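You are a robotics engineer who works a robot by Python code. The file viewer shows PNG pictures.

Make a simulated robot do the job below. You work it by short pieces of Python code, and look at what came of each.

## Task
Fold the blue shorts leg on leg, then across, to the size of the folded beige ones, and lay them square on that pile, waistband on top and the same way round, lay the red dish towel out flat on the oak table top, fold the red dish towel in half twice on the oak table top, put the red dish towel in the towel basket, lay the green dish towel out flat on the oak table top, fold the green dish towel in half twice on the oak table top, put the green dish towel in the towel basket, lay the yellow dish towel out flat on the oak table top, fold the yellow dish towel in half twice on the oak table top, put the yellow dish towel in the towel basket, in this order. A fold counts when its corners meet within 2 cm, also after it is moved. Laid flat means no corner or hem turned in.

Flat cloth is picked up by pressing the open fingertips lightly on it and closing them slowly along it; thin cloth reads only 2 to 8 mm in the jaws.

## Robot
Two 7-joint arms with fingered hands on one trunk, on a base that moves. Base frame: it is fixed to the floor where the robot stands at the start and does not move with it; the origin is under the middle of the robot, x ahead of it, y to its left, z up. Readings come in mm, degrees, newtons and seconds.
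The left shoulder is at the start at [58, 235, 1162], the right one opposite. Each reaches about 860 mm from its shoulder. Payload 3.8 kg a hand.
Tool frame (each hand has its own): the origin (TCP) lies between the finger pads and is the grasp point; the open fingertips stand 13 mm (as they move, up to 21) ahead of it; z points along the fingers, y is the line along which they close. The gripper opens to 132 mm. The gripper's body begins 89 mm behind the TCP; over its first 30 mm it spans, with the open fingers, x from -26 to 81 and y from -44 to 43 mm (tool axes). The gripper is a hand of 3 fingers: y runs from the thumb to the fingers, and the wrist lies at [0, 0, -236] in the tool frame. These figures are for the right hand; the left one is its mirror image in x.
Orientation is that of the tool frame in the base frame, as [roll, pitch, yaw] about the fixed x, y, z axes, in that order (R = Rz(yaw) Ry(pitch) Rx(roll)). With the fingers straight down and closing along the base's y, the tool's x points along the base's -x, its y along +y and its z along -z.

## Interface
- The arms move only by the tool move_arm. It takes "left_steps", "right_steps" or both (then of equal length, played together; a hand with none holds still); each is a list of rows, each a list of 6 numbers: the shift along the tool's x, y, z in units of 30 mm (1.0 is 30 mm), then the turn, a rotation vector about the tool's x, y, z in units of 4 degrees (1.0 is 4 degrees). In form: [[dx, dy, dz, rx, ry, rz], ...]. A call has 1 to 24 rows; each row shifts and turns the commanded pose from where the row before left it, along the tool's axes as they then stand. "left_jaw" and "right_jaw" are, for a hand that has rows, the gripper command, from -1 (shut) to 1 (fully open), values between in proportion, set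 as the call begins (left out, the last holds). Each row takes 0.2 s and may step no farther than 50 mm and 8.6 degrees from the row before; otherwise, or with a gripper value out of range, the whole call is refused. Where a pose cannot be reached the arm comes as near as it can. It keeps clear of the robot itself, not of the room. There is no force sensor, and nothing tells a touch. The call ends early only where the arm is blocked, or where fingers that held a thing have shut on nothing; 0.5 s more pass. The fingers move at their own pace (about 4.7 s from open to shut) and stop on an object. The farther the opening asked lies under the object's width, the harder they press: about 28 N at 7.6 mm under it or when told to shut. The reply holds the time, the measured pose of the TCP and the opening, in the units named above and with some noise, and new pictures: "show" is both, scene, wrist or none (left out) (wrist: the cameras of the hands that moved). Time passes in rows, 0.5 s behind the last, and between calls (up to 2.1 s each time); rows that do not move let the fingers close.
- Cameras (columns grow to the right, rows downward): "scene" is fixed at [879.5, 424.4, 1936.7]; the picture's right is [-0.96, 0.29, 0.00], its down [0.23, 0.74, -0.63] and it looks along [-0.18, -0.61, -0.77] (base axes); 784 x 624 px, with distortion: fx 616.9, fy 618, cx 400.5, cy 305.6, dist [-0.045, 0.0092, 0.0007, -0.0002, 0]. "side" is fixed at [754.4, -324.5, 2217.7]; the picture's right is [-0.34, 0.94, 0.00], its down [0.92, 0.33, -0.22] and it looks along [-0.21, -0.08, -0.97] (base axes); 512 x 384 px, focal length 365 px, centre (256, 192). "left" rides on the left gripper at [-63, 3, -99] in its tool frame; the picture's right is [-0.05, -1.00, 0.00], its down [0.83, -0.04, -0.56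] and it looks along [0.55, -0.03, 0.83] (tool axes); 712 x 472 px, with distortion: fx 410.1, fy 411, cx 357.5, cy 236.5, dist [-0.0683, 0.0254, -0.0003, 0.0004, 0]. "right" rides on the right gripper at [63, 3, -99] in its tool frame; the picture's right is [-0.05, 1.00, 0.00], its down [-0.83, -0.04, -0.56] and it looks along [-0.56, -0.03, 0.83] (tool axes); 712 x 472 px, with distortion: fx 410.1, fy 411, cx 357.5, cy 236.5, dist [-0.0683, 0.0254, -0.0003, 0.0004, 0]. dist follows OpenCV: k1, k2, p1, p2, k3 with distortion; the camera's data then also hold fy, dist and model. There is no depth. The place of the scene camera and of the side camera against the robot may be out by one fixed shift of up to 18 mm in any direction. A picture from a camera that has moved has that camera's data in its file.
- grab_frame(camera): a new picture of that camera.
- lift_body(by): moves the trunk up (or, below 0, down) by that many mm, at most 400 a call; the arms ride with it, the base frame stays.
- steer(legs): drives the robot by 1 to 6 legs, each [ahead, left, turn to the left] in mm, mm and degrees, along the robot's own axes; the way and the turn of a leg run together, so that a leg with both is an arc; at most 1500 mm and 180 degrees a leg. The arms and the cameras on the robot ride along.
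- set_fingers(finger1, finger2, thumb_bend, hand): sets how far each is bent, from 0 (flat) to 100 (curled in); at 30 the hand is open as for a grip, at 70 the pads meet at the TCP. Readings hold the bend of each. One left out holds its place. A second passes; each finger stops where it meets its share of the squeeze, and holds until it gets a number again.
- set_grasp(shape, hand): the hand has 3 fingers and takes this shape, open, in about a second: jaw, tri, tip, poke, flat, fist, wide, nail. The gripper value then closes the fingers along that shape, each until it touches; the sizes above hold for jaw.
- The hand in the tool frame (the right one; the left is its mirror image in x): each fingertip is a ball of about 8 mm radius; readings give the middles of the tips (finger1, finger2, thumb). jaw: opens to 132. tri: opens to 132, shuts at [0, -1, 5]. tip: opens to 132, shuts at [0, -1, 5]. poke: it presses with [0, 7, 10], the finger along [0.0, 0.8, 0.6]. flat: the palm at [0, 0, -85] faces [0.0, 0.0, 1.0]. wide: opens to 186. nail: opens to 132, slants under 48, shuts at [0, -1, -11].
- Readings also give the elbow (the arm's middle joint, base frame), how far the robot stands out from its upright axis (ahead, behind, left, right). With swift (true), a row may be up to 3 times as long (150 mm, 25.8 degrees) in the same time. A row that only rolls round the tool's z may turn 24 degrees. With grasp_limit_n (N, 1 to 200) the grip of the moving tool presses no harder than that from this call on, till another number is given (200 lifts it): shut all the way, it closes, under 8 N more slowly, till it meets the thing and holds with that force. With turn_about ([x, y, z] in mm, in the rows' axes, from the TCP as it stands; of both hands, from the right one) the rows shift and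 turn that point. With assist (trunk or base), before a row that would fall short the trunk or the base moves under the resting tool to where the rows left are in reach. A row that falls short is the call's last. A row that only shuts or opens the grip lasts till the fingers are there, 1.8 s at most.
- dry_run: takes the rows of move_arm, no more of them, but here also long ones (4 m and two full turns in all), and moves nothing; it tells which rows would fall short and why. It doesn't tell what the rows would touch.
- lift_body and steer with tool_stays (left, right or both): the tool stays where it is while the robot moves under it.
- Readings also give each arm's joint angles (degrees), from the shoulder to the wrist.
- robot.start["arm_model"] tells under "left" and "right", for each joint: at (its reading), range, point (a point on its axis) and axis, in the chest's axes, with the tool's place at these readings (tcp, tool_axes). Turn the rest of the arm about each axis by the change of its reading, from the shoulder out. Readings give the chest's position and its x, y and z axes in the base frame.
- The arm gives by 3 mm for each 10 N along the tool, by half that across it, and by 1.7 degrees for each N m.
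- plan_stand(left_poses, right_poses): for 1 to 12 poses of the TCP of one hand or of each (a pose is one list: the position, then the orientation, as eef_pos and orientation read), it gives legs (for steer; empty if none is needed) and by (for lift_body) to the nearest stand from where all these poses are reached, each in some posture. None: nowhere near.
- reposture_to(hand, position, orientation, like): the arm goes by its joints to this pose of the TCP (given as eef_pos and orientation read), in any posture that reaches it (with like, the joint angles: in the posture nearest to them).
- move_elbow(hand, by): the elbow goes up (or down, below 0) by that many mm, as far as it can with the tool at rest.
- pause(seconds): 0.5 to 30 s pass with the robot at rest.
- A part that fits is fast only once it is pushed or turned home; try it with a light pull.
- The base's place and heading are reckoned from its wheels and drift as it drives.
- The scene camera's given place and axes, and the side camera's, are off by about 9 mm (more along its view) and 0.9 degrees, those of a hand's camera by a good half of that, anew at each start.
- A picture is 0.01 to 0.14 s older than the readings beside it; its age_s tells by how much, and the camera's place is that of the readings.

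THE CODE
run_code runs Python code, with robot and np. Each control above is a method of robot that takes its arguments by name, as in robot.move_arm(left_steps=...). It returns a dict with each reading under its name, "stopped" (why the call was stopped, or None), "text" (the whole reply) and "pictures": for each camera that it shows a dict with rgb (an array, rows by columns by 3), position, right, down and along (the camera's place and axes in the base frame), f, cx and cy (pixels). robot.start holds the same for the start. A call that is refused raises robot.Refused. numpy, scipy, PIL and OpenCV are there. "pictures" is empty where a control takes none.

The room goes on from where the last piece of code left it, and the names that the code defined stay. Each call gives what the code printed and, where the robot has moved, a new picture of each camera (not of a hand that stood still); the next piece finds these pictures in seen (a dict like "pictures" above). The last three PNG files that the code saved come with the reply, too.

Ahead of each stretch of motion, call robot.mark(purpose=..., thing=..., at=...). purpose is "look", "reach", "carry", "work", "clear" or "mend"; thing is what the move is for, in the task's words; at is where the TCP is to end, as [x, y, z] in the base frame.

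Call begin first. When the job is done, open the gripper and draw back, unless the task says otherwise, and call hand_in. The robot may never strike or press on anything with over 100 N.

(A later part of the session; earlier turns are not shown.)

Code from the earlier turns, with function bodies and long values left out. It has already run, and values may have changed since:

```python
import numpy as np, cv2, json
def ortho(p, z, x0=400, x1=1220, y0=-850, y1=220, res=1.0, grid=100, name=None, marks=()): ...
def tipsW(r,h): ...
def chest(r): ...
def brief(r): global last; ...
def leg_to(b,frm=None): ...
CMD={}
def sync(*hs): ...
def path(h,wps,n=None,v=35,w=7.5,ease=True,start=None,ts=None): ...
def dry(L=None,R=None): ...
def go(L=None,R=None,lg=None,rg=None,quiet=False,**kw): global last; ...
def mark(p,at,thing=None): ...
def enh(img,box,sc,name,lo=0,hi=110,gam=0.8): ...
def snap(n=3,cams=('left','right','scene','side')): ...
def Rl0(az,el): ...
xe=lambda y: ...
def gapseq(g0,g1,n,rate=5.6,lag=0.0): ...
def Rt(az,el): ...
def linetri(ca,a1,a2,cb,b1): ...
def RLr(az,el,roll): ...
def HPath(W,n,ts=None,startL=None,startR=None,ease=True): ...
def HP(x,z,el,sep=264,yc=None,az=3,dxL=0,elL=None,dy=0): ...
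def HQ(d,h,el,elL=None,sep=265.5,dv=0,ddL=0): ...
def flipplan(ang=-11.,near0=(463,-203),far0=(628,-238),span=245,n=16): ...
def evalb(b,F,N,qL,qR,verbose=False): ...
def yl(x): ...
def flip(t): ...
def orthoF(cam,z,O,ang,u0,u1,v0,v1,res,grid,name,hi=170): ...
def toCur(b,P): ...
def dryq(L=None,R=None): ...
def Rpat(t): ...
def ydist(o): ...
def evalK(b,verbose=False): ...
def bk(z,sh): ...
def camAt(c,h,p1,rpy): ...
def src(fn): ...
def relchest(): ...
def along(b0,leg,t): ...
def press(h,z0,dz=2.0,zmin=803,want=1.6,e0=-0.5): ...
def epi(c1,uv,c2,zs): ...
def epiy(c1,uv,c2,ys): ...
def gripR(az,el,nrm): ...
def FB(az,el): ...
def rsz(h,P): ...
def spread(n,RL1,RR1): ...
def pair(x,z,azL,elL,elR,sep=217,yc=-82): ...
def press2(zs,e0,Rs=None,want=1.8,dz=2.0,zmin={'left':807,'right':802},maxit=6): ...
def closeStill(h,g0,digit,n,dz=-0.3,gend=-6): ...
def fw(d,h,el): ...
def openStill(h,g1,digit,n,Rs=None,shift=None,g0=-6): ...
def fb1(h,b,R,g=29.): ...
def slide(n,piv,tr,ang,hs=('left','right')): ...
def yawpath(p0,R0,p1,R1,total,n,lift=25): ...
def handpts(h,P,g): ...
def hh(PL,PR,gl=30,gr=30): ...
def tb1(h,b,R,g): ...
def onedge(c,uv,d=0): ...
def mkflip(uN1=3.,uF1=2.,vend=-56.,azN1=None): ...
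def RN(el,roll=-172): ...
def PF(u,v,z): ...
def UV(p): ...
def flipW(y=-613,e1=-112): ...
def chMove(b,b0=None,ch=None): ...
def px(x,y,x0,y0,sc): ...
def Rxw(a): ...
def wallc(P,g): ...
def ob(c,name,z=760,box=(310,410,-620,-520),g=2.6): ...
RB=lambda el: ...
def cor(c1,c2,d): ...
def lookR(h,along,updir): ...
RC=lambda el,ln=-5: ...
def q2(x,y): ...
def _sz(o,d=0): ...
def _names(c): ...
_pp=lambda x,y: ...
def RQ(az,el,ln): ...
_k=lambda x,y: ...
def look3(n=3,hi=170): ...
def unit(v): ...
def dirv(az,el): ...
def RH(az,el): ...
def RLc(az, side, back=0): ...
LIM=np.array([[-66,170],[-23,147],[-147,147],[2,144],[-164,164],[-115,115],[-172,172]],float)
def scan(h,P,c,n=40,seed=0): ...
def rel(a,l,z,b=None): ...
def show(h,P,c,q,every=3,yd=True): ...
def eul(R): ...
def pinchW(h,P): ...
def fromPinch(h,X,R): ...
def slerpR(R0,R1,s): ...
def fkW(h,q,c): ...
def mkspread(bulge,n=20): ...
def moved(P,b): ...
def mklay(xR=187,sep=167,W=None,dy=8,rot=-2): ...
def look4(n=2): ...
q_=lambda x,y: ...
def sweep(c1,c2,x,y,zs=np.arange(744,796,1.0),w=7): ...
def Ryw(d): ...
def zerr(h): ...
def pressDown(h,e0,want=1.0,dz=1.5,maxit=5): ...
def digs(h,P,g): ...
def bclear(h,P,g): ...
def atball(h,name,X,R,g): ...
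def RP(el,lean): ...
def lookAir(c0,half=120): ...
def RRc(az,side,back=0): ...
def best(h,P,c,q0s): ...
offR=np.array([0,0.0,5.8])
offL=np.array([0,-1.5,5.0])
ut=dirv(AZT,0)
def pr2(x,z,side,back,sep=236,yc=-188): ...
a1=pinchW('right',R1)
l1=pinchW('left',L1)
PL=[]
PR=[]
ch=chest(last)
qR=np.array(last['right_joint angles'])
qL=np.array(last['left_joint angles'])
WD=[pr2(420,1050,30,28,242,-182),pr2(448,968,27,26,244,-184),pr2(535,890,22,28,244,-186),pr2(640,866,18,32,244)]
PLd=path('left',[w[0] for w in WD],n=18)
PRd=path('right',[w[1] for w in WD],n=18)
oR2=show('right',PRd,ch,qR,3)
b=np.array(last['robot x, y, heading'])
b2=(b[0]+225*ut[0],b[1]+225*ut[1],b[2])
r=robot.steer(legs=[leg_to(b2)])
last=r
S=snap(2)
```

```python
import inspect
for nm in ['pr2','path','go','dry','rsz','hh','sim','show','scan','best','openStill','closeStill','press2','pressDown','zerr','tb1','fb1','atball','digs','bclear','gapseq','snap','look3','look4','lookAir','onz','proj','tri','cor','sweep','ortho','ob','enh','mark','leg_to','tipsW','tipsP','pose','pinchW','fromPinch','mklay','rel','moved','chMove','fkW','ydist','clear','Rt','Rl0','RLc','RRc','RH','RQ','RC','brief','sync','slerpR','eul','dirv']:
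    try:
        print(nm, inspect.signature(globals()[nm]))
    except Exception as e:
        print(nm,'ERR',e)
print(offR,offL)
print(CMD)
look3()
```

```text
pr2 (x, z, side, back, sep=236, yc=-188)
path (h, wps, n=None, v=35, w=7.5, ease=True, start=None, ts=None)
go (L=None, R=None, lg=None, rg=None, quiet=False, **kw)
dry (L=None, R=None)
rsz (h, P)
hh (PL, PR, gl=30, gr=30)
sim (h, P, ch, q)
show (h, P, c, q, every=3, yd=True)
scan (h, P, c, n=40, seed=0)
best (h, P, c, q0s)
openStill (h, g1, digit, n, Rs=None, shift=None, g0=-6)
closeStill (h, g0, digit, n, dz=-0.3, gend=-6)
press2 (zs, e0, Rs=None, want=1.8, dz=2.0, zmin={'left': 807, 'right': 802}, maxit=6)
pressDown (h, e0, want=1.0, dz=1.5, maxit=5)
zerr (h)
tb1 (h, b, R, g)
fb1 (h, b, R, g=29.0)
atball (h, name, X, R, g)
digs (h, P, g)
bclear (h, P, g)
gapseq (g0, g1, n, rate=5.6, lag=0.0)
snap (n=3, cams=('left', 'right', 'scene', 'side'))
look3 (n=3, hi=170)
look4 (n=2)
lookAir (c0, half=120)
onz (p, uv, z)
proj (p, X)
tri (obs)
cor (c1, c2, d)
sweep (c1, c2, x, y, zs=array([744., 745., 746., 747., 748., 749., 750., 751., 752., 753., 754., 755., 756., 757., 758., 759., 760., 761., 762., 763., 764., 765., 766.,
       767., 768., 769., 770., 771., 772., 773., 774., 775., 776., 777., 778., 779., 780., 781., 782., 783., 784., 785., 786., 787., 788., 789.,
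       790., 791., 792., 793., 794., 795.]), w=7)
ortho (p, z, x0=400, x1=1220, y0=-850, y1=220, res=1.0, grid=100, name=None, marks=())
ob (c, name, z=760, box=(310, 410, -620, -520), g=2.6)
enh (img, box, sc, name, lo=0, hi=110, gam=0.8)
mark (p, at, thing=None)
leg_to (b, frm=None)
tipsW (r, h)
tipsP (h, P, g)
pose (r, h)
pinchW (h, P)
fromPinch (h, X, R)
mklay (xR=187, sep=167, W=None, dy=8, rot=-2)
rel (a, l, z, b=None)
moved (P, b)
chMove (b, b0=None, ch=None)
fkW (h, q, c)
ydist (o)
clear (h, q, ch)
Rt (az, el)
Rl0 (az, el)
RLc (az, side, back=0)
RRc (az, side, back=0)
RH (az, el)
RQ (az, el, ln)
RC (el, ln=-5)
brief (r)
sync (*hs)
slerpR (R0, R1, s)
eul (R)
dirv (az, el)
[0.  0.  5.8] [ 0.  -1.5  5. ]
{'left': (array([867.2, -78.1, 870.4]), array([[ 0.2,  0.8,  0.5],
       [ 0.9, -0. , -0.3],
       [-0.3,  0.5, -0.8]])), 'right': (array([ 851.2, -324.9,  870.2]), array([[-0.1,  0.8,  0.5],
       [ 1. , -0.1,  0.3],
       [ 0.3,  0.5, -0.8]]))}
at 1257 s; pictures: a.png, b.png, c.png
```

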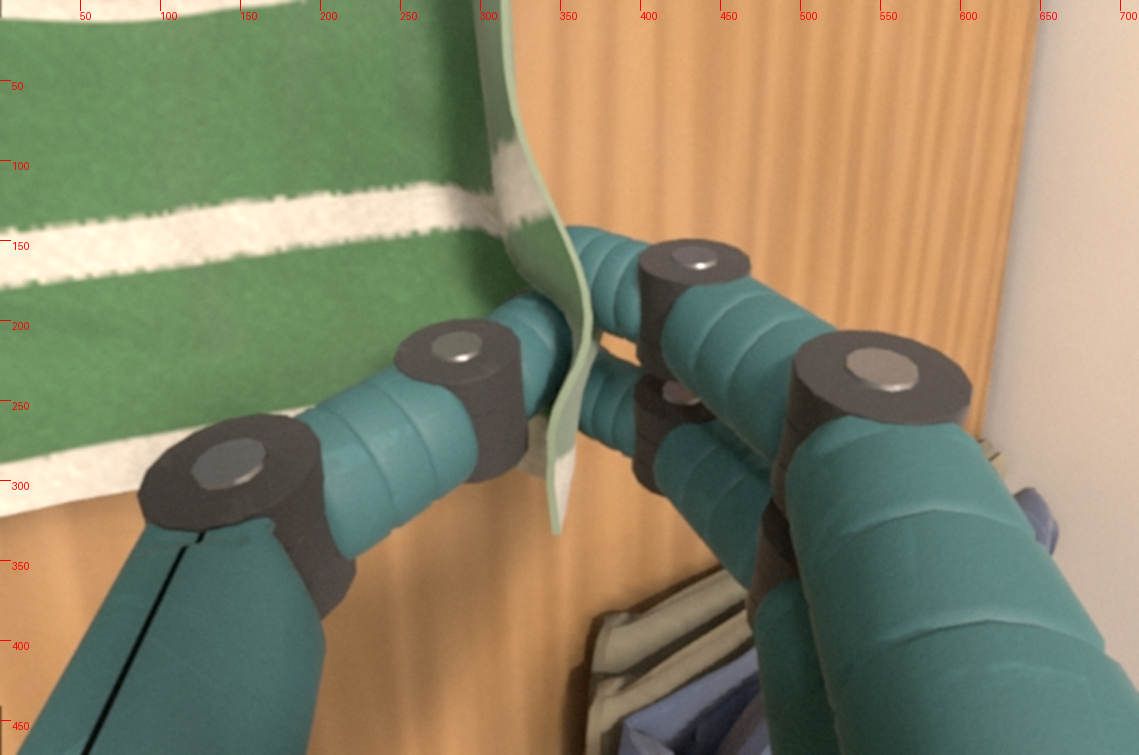

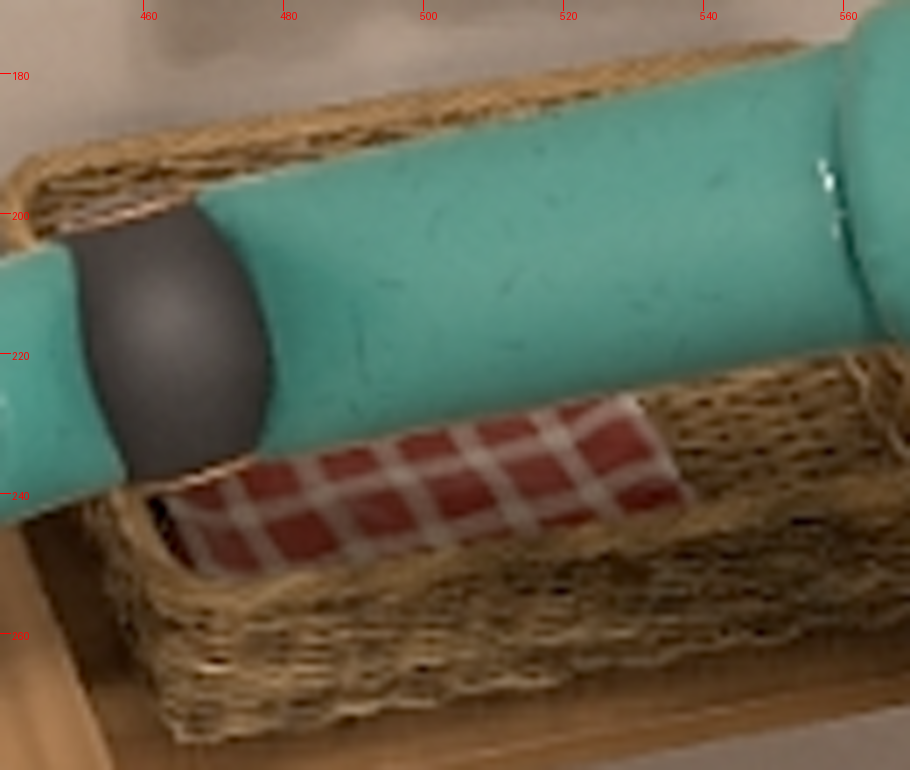

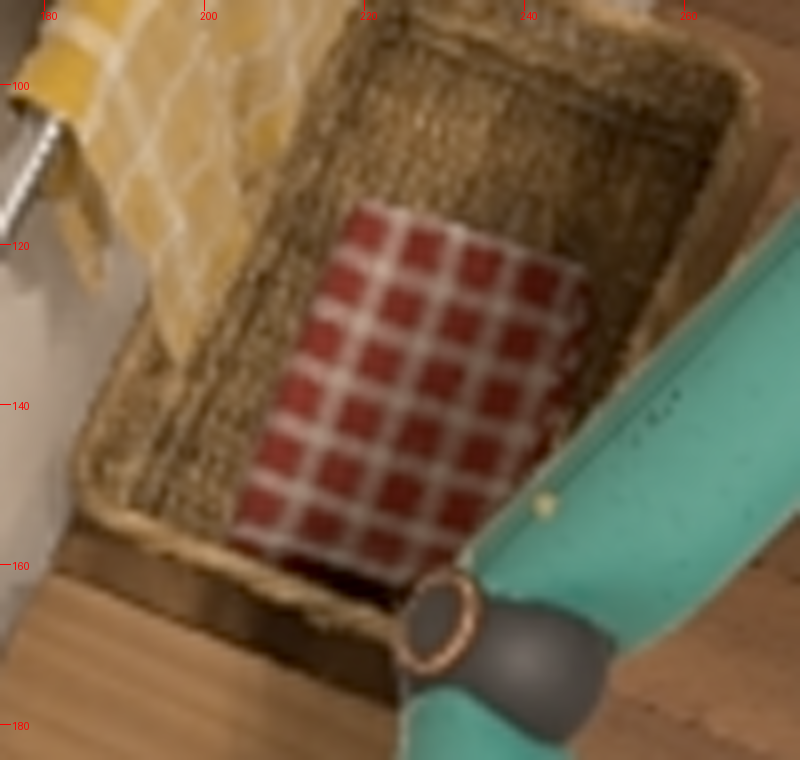

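```python
S=snap(3)
print(type(S), list(S.keys()) if isinstance(S,dict) else None)
from PIL import Image
Image.fromarray(S['scene']['rgb'].astype('uint8')).resize((1176,936)).save('a.png')
Image.fromarray(S['left']['rgb'].astype('uint8')).resize((1068,708)).save('b.png')
ortho(S['side'],802,x0=420,x1=1020,y0=-480,y1=80,res=0.6,grid=50,name='c.png')
print(pinchW('left',CMD['left']),pinchW('right',CMD['right']))
print(pr2(885,820,18,5,244))
```

```text
<class 'dict'> ['left', 'right', 'scene', 'side']
[868.4 -79.7 865.6] [ 854.2 -323.3  865.5]
((array([892.5, -76.4, 824.9]), array([[ 0.1,  1. ,  0.1],
       [ 0.9, -0.1, -0.3],
       [-0.3,  0.1, -0.9]])), (array([ 878. , -323.3,  825.5]), array([[ 0. ,  1. ,  0.1],
       [ 1. , -0.1,  0.3],
       [ 0.3,  0.1, -0.9]])))
at 1257 s; pictures: a.png, b.png, c.png
```

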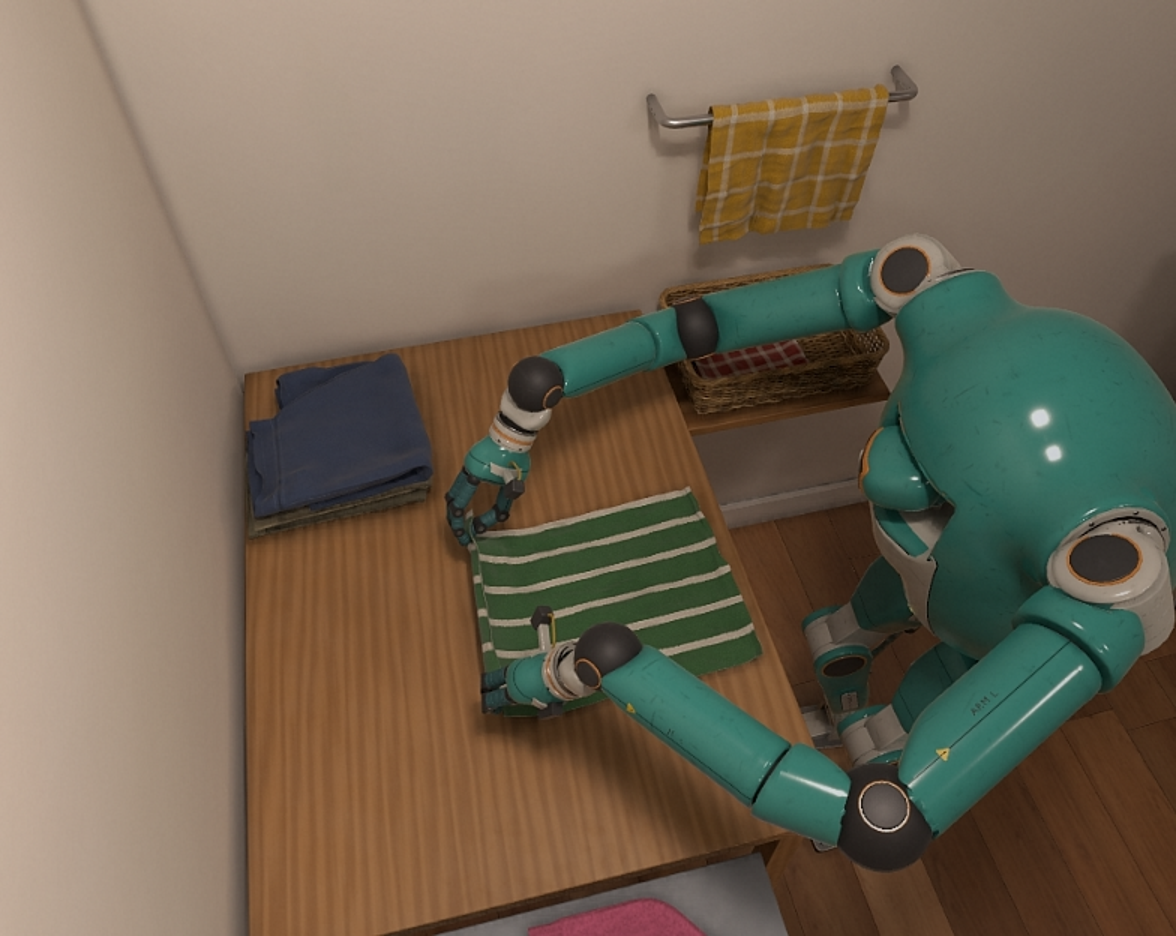

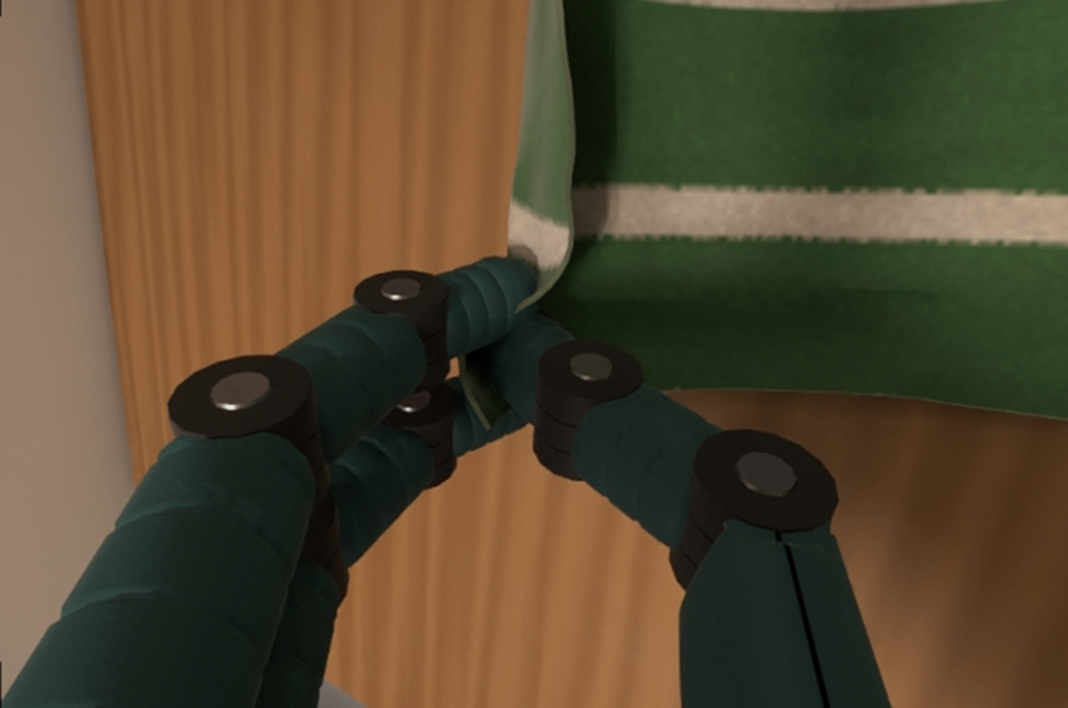

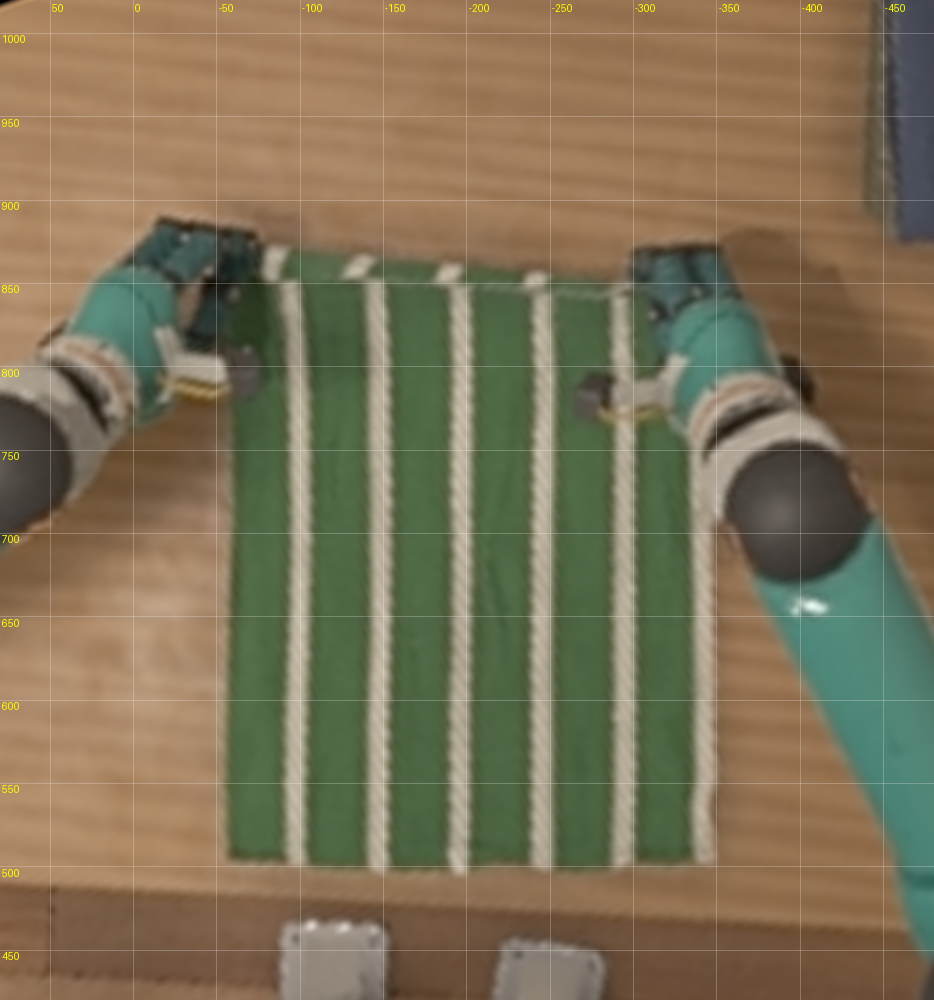

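```python
np.set_printoptions(precision=1,suppress=True,linewidth=160)
ch=chest(last)
print(last.keys())
print(LIM)
RL1=RLc(-1,8,3); RR1=RRc(-1,8,3)
print(eul(RL1),eul(RR1),eul(Rl0(0,-88)),eul(Rt(0,-88)))
print(RL1,Rl0(0,-88)); print(RR1,Rt(0,-88))
PLa=fromPinch('left',np.array([878,-78,842.]),RLc(-2,14,18)); PRa=fromPinch('right',np.array([870,-322,841.]),RRc(-2,14,18))
PLb=fromPinch('left',np.array([887,-77,820.]),RL1); PRb=fromPinch('right',np.array([883,-321,817.]),RR1)
print(PLa,PLb)
PL=path('left',[PLa,PLb],n=8); PR=path('right',[PRa,PRb],n=8)
print(rsz('left',PL),rsz('right',PR))
print(dry(PL,PR))
```

```text
dict_keys(['stopped', 'text', 't', 'left_eef_pos', 'left_orientation', 'left_finger_gap', 'left_shape', 'left_bend', 'left_fingertips', 'left_joint angles', 'left_elbow', 'right_eef_pos', 'right_orientation', 'right_finger_gap', 'right_shape', 'right_bend', 'right_fingertips', 'right_joint angles', 'right_elbow', 'trunk travel left (down, up)', 'robot x, y, heading', 'stands out', 'chest position', 'chest axes', 'pictures'])
[[ -66.  170.]
 [ -23.  147.]
 [-147.  147.]
 [   2.  144.]
 [-164.  164.]
 [-115.  115.]
 [-172.  172.]]
[176.97057193334123, 7.988964619499255, 88.57857771950637] [176.97057193334123, -7.988964619499242, 89.42142228049363] [178.0, 0.0, 90.00000000000003] [178.0, 0.0, 89.99999999999997]
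[[ 0.   1.   0. ]
 [ 1.  -0.  -0.1]
 [-0.1  0.1 -1. ]] [[-0.  1.  0.]
 [ 1.  0.  0.]
 [-0.  0. -1.]]
[[ 0.   1.   0.1]
 [ 1.  -0.   0.1]
 [ 0.1  0.1 -1. ]] [[ 0.  1.  0.]
 [ 1. -0.  0.]
 [ 0.  0. -1.]]
(array([878. , -76.8, 847.1]), array([[ 0.1,  1. ,  0.3],
       [ 1. , -0. , -0.3],
       [-0.2,  0.3, -0.9]])) (array([888.3, -76.3, 825. ]), array([[ 0. ,  1. ,  0. ],
       [ 1. , -0. , -0.1],
       [-0.1,  0.1, -1. ]]))
([4, 8, 8, 7, 7, 7, 6, 3], [2.2, 4.4, 4.4, 4.4, 4.4, 4.4, 4.4, 2.2]) ([5, 9, 9, 8, 8, 8, 7, 3], [2.2, 4.4, 4.4, 4.4, 4.4, 4.4, 4.4, 2.2])
left hand would fall short: row 8 (row 8: the arm is stretched; short by 3.0 mm and 2.0 degrees; the last pose is in reach with the trunk moved by -50.0 mm; with assist the robot looks for a place from which the rows are in reach)
right hand would fall short: row 7, 8 (row 7: the arm is stretched; short by 7.0 mm and 4.0 degrees; the last pose is in reach with the trunk moved by -50.0 mm; with assist the robot looks for a place from which the rows are in reach)
False
at 1257 s; pictures: scene, side
```

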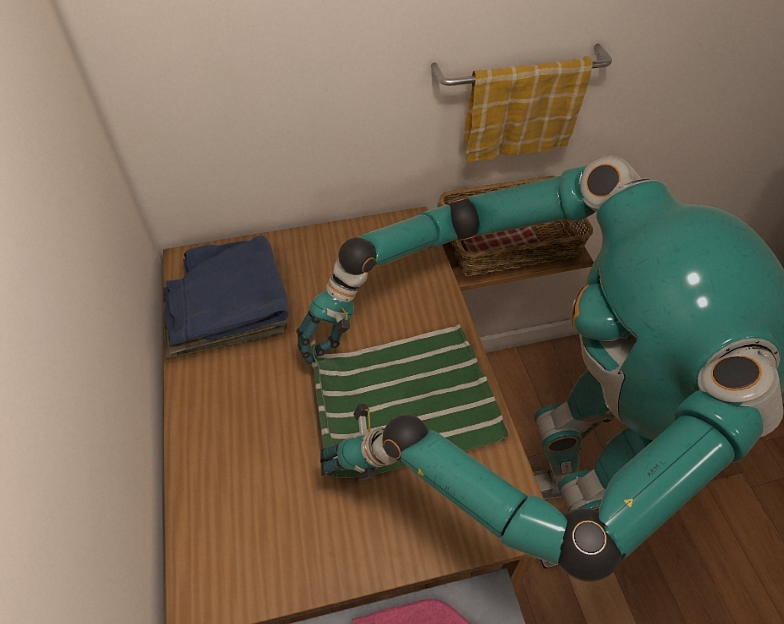

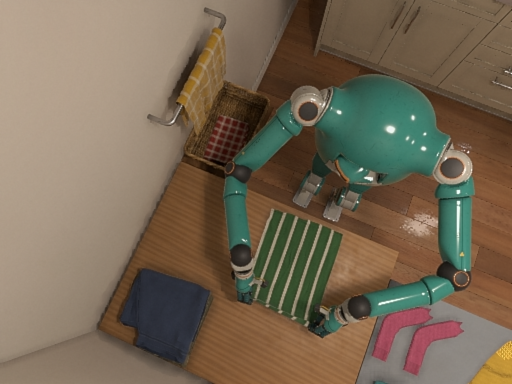

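```python
qL=np.array(last['left_joint angles'],float); qR=np.array(last['right_joint angles'],float)
print(last['stands out'], last['trunk travel left (down, up)'], last['chest position'], last['robot x, y, heading'])
PLc=fromPinch('left',np.array([918,-77,818.]),Rl0(0,-86)); PRc=fromPinch('right',np.array([914,-325,815.]),Rt(0,-86))
for b in [(250,-116,-2),(270,-120,-3),(285,-130,-3)]:
    c=chMove(b)
    print(b)
    PL=path('left',[PLa,PLb,PLc],n=10); PR=path('right',[PRa,PRb,PRc],n=10)
    show('left',[CMD['left']]*3+PL,c,qL,every=4)
    show('right',[CMD['right']]*3+PR,c,qR,every=4)
```

```text
[710.0, 280.0, 450.0, 450.0] [-441.0, 41.0] [205.5, -106.2, 1145.6] [189.5, -103.6, -5.7]
(250, -116, -2)
l 3 0.1 [ 82.  48. -66.  94.  59. -58.  62.] el [ 604.  253. 1082.] tcp [869. -78. 867.] 739 (734, 990, 749)
l 7 0.0 [ 88.  39. -67.  72.  76. -69.  50.] el [ 626.  195. 1088.] tcp [881. -77. 839.] 753 (744, 933, 729)
l 11 0.2 [ 96.  20. -70.  34.  82. -79.  35.] el [ 636.   80. 1099.] tcp [909. -77. 823.] 749 (738, 818, 690)
l 12 0.2 [ 99.  12. -71.  18.  82. -78.  28.] el [ 628.   33. 1104.] tcp [919. -77. 823.] 716 (713, 771, 681)
r 3 0.0 [ 54.  45. -23.  98.  52. -77.  36.] el [ 498. -545.  972.] tcp [ 854. -325.  867.] 141 (224, 186, 360)
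r 7 0.2 [ 67.  39. -29.  76.  58. -87.  31.] el [ 553. -498. 1002.] tcp [ 872. -323.  838.] 212 (244, 236, 383)
r 11 0.2 [ 82.  29. -37.  46.  55. -91.  22.] el [ 602. -421. 1049.] tcp [ 903. -324.  821.] 303 (281, 315, 425)
r 12 0.1 [ 84.  27. -39.  40.  54. -89.  20.] el [ 608. -404. 1059.] tcp [ 914. -325.  821.] 320 (289, 333, 433)
(270, -120, -3)
l 3 0.1 [ 81.  52. -66. 101.  57. -59.  67.] el [ 621.  263. 1083.] tcp [869. -78. 867.] 739 (734, 1000, 749)
l 7 0.0 [ 86.  43. -67.  80.  75. -69.  55.] el [ 645.  210. 1088.] tcp [881. -77. 839.] 753 (744, 949, 730)
l 11 0.2 [ 94.  28. -71.  50.  81. -79.  44.] el [ 662.  118. 1096.] tcp [909. -77. 823.] 760 (743, 858, 690)
l 12 0.1 [ 95.  24. -72.  43.  80. -80.  42.] el [ 662.   96. 1099.] tcp [919. -77. 823.] 757 (741, 836, 681)
r 3 0.0 [ 53.  45. -24. 102.  51. -78.  38.] el [ 506. -553.  967.] tcp [ 854. -325.  867.] 140 (222, 178, 360)
r 7 0.1 [ 65.  39. -30.  81.  58. -88.  34.] el [ 560. -510.  995.] tcp [ 872. -323.  838.] 209 (240, 225, 383)
r 11 0.1 [ 79.  30. -38.  54.  55. -93.  26.] el [ 610. -441. 1037.] tcp [ 903. -324.  821.] 293 (272, 296, 425)
r 12 0.1 [ 81.  28. -39.  49.  54. -92.  25.] el [ 616. -428. 1045.] tcp [ 914. -325.  821.] 307 (278, 310, 433)
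(285, -130, -3)
l 3 0.1 [ 79.  54. -65. 105.  56. -60.  68.] el [ 629.  267. 1084.] tcp [869. -78. 867.] 739 (734, 1004, 749)
l 7 0.0 [ 85.  46. -67.  86.  74. -69.  58.] el [ 654.  217. 1088.] tcp [881. -77. 839.] 753 (744, 956, 730)
l 11 0.1 [ 92.  32. -71.  59.  80. -80.  48.] el [ 675.  134. 1095.] tcp [909. -77. 823.] 760 (743, 874, 690)
l 12 0.1 [ 94.  29. -72.  53.  80. -80.  46.] el [ 677.  115. 1098.] tcp [919. -77. 823.] 759 (741, 856, 681)
r 3 0.0 [ 51.  45. -24. 106.  50. -79.  41.] el [ 516. -564.  963.] tcp [ 854. -325.  867.] 140 (217, 168, 360)
r 7 0.1 [ 63.  39. -30.  86.  57. -89.  37.] el [ 570. -523.  989.] tcp [ 872. -323.  838.] 207 (234, 212, 383)
r 11 0.0 [ 77.  31. -38.  61.  55. -95.  30.] el [ 618. -459. 1027.] tcp [ 903. -324.  821.] 286 (261, 278, 425)
r 12 0.0 [ 79.  30. -39.  56.  54. -94.  29.] el [ 625. -447. 1035.] tcp [ 914. -325.  821.] 299 (267, 290, 433)
at 1257 s; pictures: none, as the robot has not moved
```

```python
TH='green dish towel'
mark('carry',[887,-77,824])
r=robot.steer(legs=[leg_to((272,-120,-3))],tool_stays='both'); last=r; sync(); brief(r)
print(pinchW('left',CMD['left']),pinchW('right',CMD['right']))
PL=path('left',[PLa,PLb],n=8); PR=path('right',[PRa,PRb],n=8)
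print(dry(PL,PR))
S=snap(2)
Image.fromarray(S['right']['rgb'].astype('uint8')).resize((1068,708)).save('a.png')
Image.fromarray(S['left']['rgb'].astype('uint8')).resize((1068,708)).save('b.png')
ortho(S['side'],802,x0=420,x1=1020,y0=-480,y1=80,res=0.6,grid=50,name='c.png')
```

```text
t 1259.4 stopped None base [273.8, -125.4, -3.1] chest [287.5, -122.6, 1145.4] trunk [-441.0, 40.0]
  left [866.9, -78.7, 870.5] [146.6, 15.1, 77.2] gap 0.0 q [ 79.  52. -64. 103.  54. -59.  68.] el [ 618.  267. 1077.]
  right [851.3, -325.6, 870.5] [146.7, -15.2, 96.2] gap 0.0 q [ 51.  45. -23. 105.  50. -77.  39.] el [ 500. -557.  962.]
[868.1 -80.3 865.7] [ 854.3 -324.   865.8]
every row is in reach
True
at 1259 s; pictures: scene, side, a.png, b.png, c.png
```

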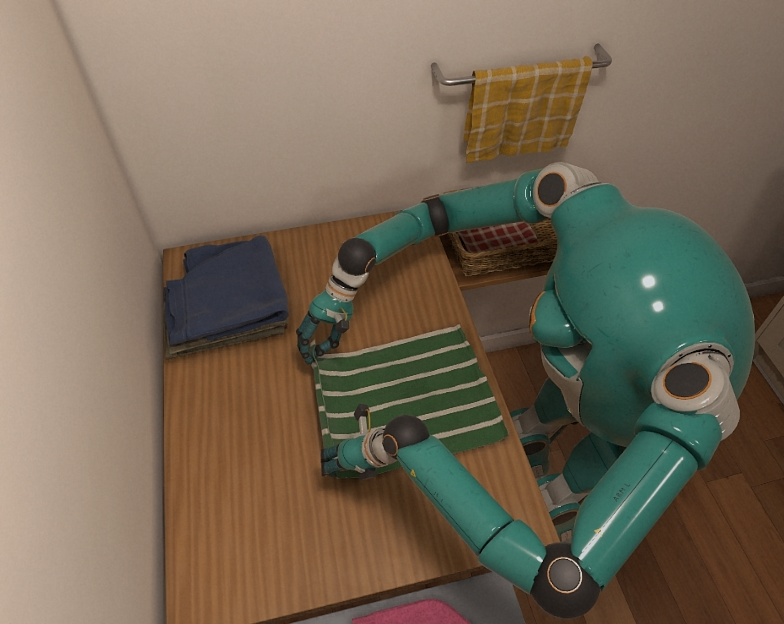

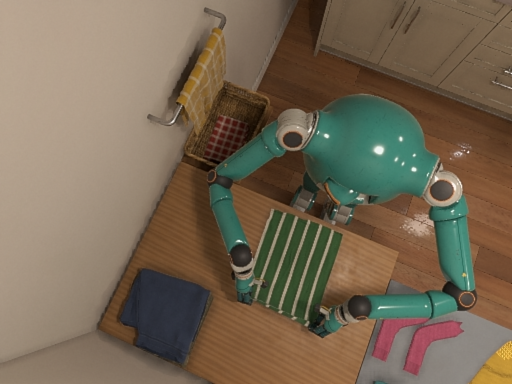

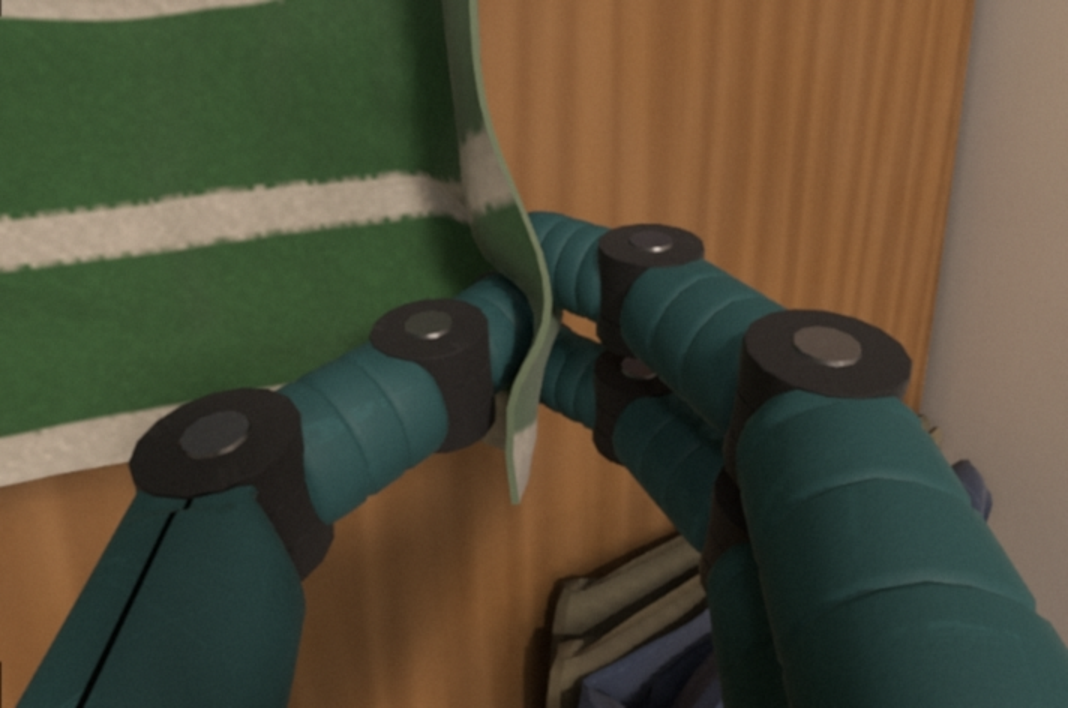

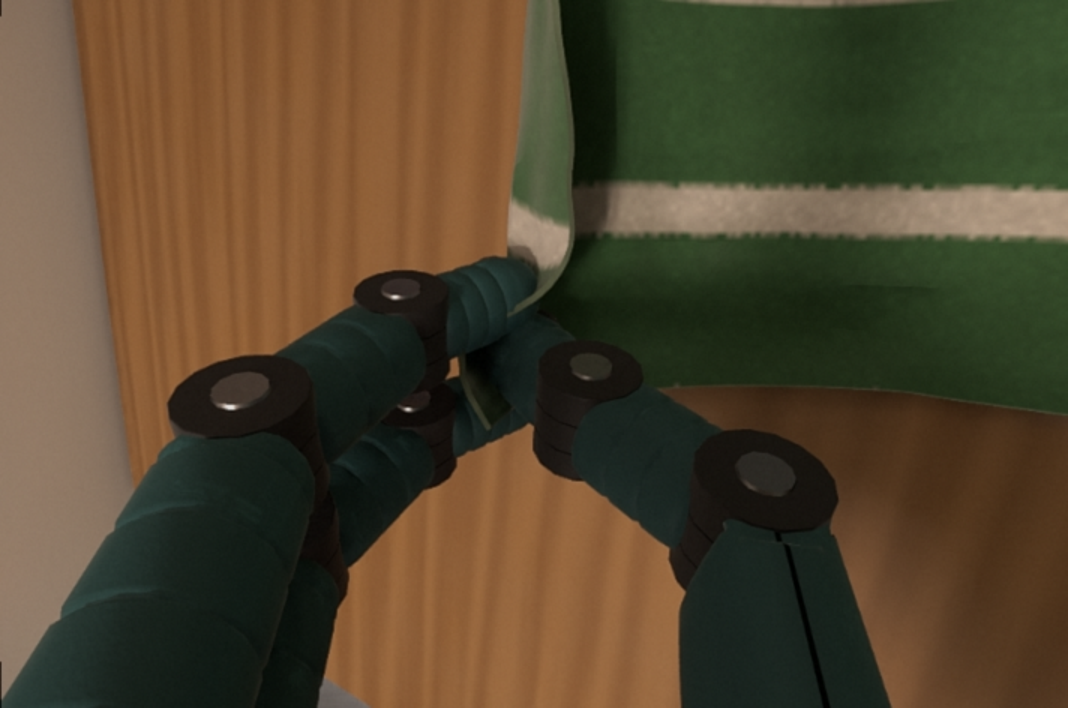

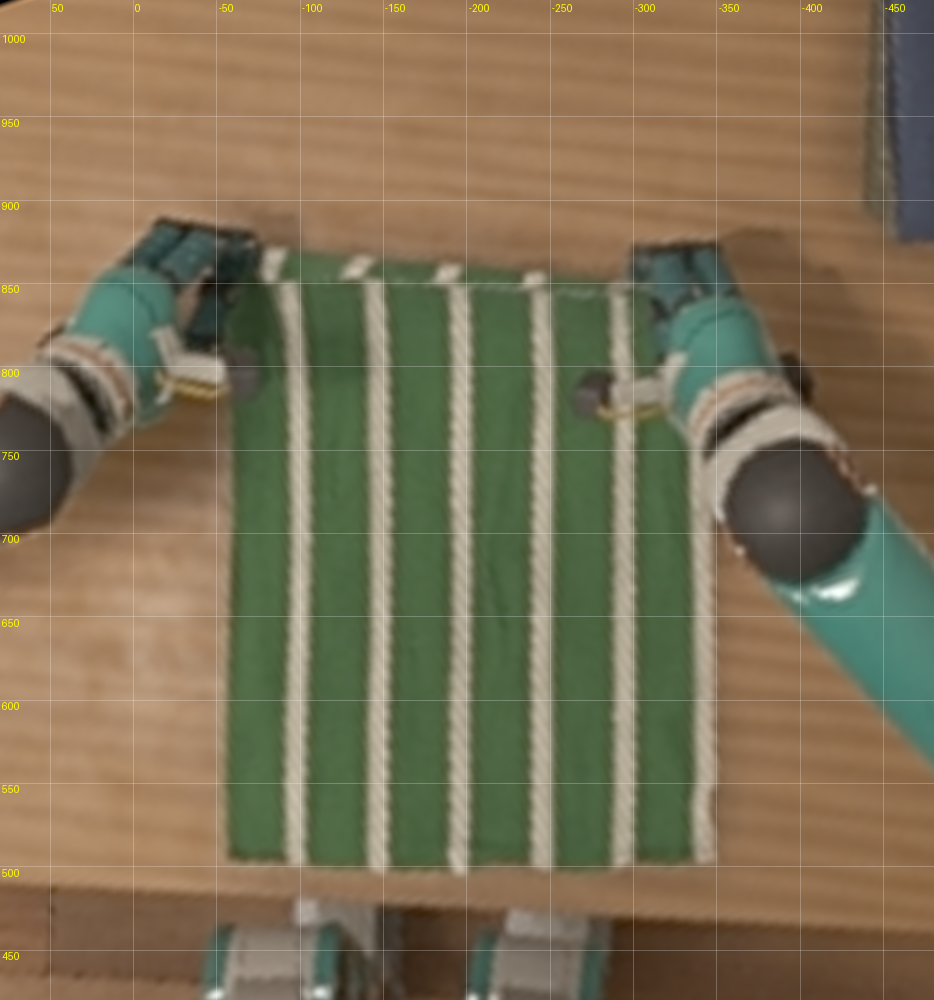

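```python
go(PL,PR)
S=snap(2)
Image.fromarray(S['right']['rgb'].astype('uint8')).resize((1068,708)).save('a.png')
Image.fromarray(S['left']['rgb'].astype('uint8')).resize((1068,708)).save('b.png')
ortho(S['side'],802,x0=420,x1=1020,y0=-480,y1=80,res=0.6,grid=50,name='c.png')
print(tipsW(last,'left'),tipsW(last,'right'))
```

```text
t 1261.4 stopped None base [273.9, -125.4, -3.1] chest [287.2, -122.5, 1145.4] trunk [-441.0, 40.0]
  left [887.9, -76.6, 825.3] [176.9, 7.9, 88.4] gap 0.0 q [ 89.  34. -66.  62.  81. -78.  46.] el [ 657.  158. 1084.]
  right [882.3, -321.2, 822.8] [176.7, -8.0, 89.6] gap 0.0 q [ 74.  33. -33.  63.  59. -94.  28.] el [ 595. -467. 1018.]
  err left [-0.4 -0.3  0.3] [ 0.1 -0.1 -0.2] gap 0.0 tipz [821.1 819.7 822.6]
  err right [-0.4  0.6  0.1] [ 0.  -0.3  0.1] gap 0.0 tipz [818.8 815.5 819.7]
[[889.7 -89.4 821.1]
 [888.5 -65.1 819.7]
 [884.8 -77.1 822.6]] [[ 886.6 -308.2  818.8]
 [ 886.2 -331.9  815.5]
 [ 880.8 -320.6  819.7]]
at 1261 s; pictures: scene, right, left, side, a.png, b.png, c.png
```

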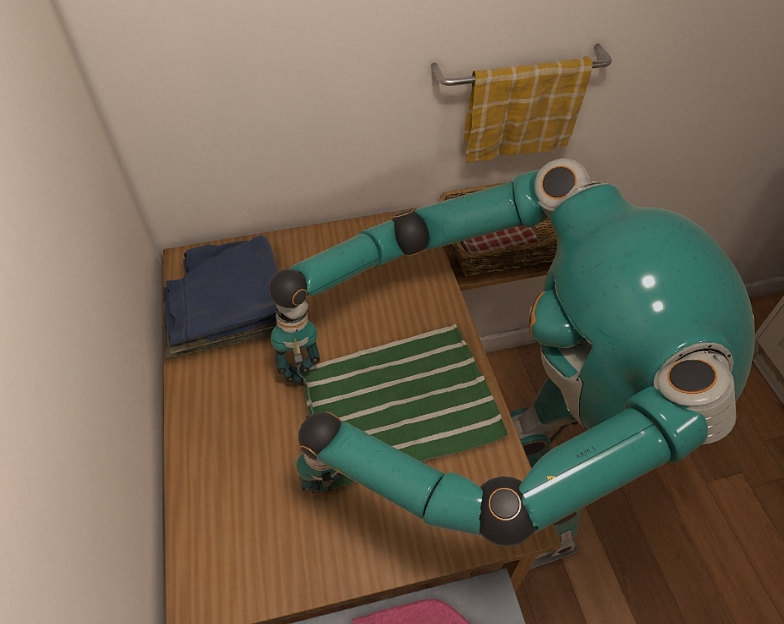

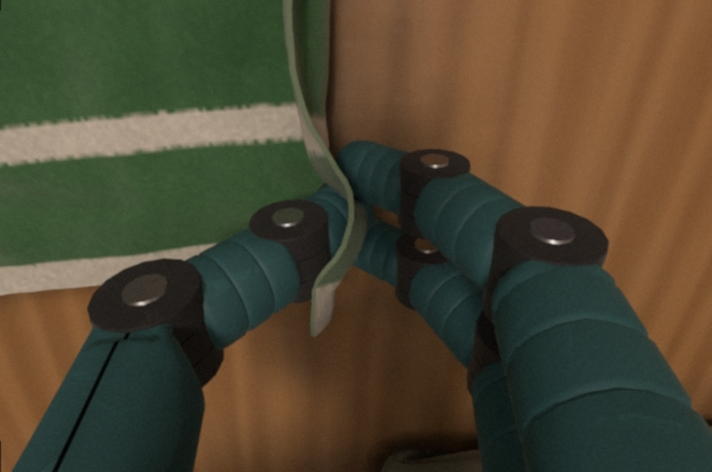

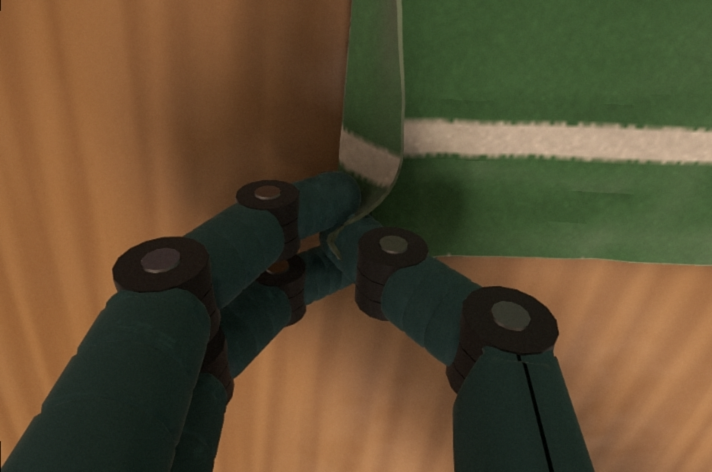

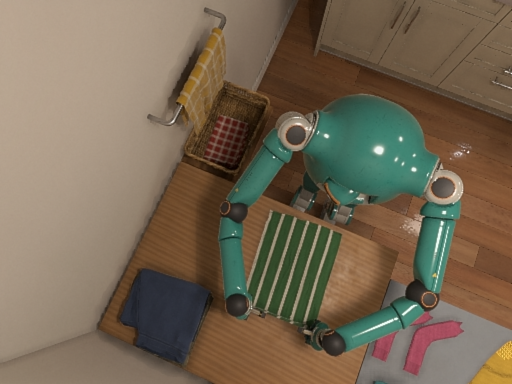

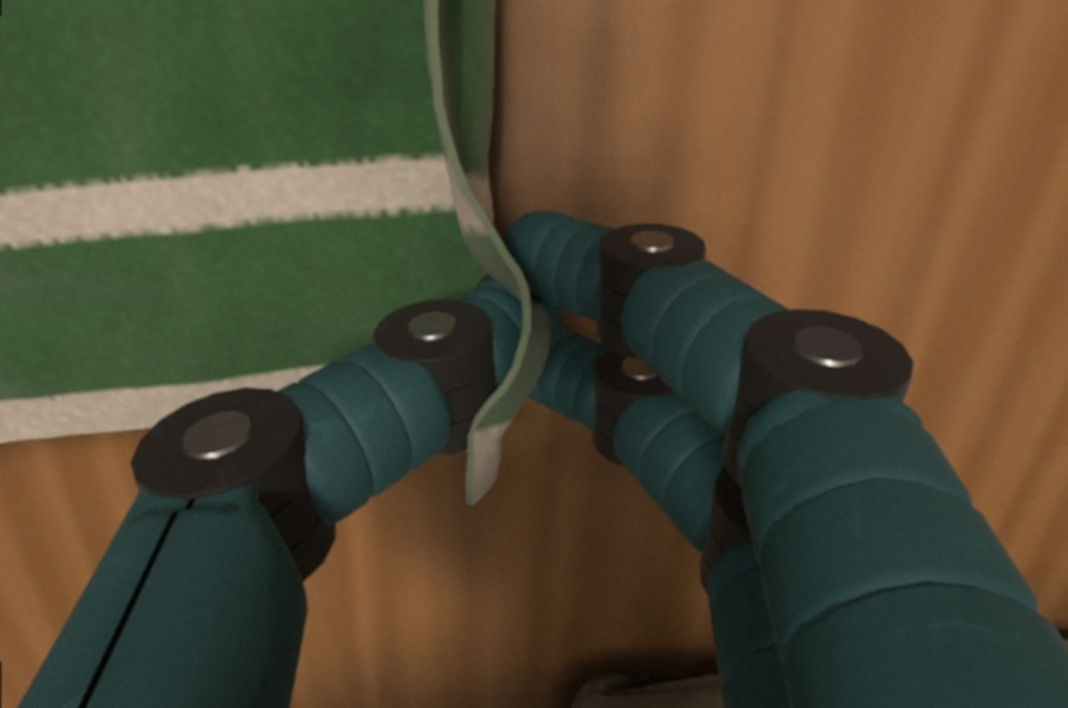

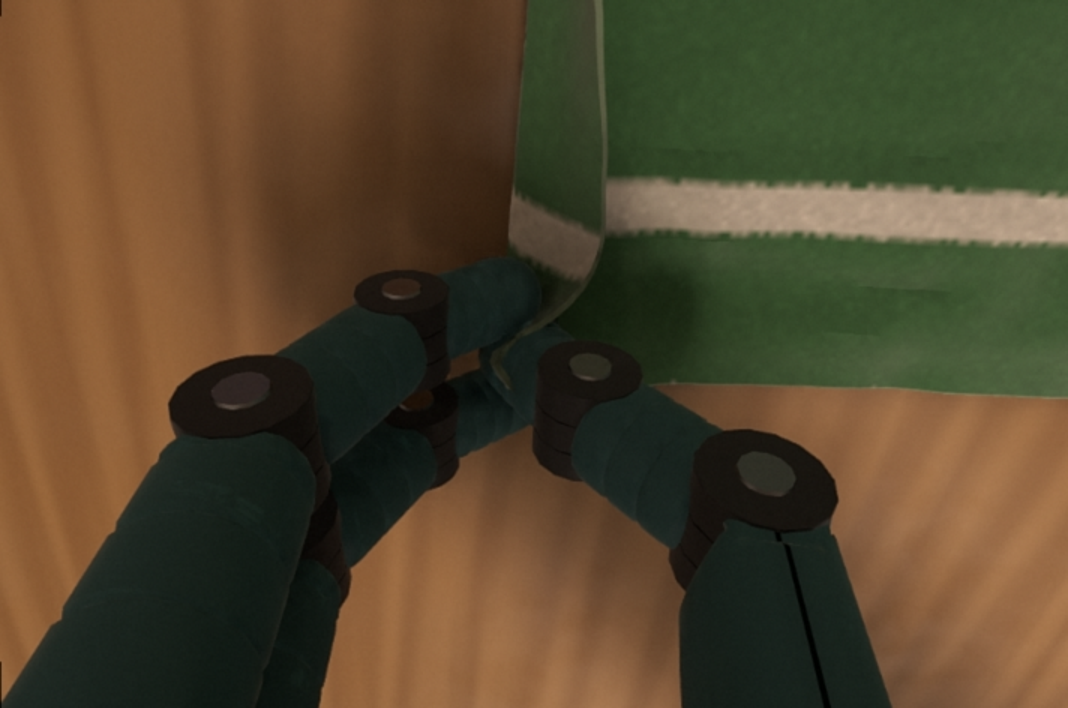

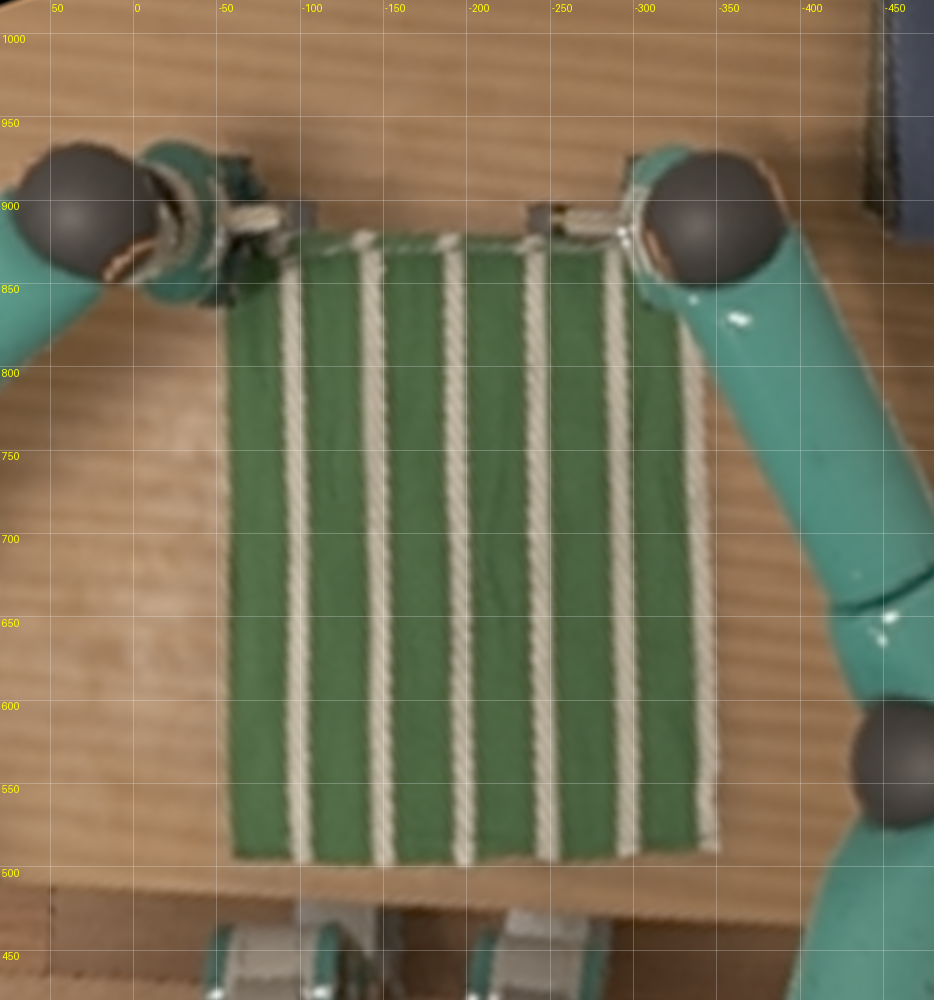

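```python
def lerp(a,b,s): return np.asarray(a,float)*(1-s)+np.asarray(b,float)*s
def relsweep(h,b0,b1,b2,R0,R1,g1=27,n1=4,n2=7):
    gs=gapseq(-6,g1,n1+n2,lag=0.5)
    P=[]
    for i in range(n1+n2):
        if i<n1: b=lerp(b0,b1,(i+1)/n1)
        else: b=lerp(b1,b2,(i+1-n1)/n2)
        P.append(tb1(h,b,slerpR(R0,R1,min(1,(i+1)/6)),max(gs[i],0)))
    return P
print(gapseq(-6,27,11,lag=0.5))
print(tb1('left',np.array([884.8,-77.1,822.6]),CMD['left'][1],0)[0],CMD['left'][0])
print(tb1('right',np.array([880.8,-320.6,819.7]),CMD['right'][1],0)[0],CMD['right'][0])
print(last['left_fingertips'],last['right_fingertips'])
```

```text
[-3.2  2.4  8.  13.6 19.2 24.8 27.  27.  27.  27.  27. ]
[892.9 -76.6 827.6] [888.3 -76.3 825. ]
[ 888.8 -321.4  824.7] [ 882.7 -321.8  822.7]
[[-12.1, 1.8, 6.0], [12.2, 0.1, 4.0], [-0.2, -3.2, 2.6]] [[12.3, 3.9, 6.0], [-11.6, 3.6, 6.0], [0.1, -1.7, 3.1]]
at 1261 s; pictures: none, as the robot has not moved
```

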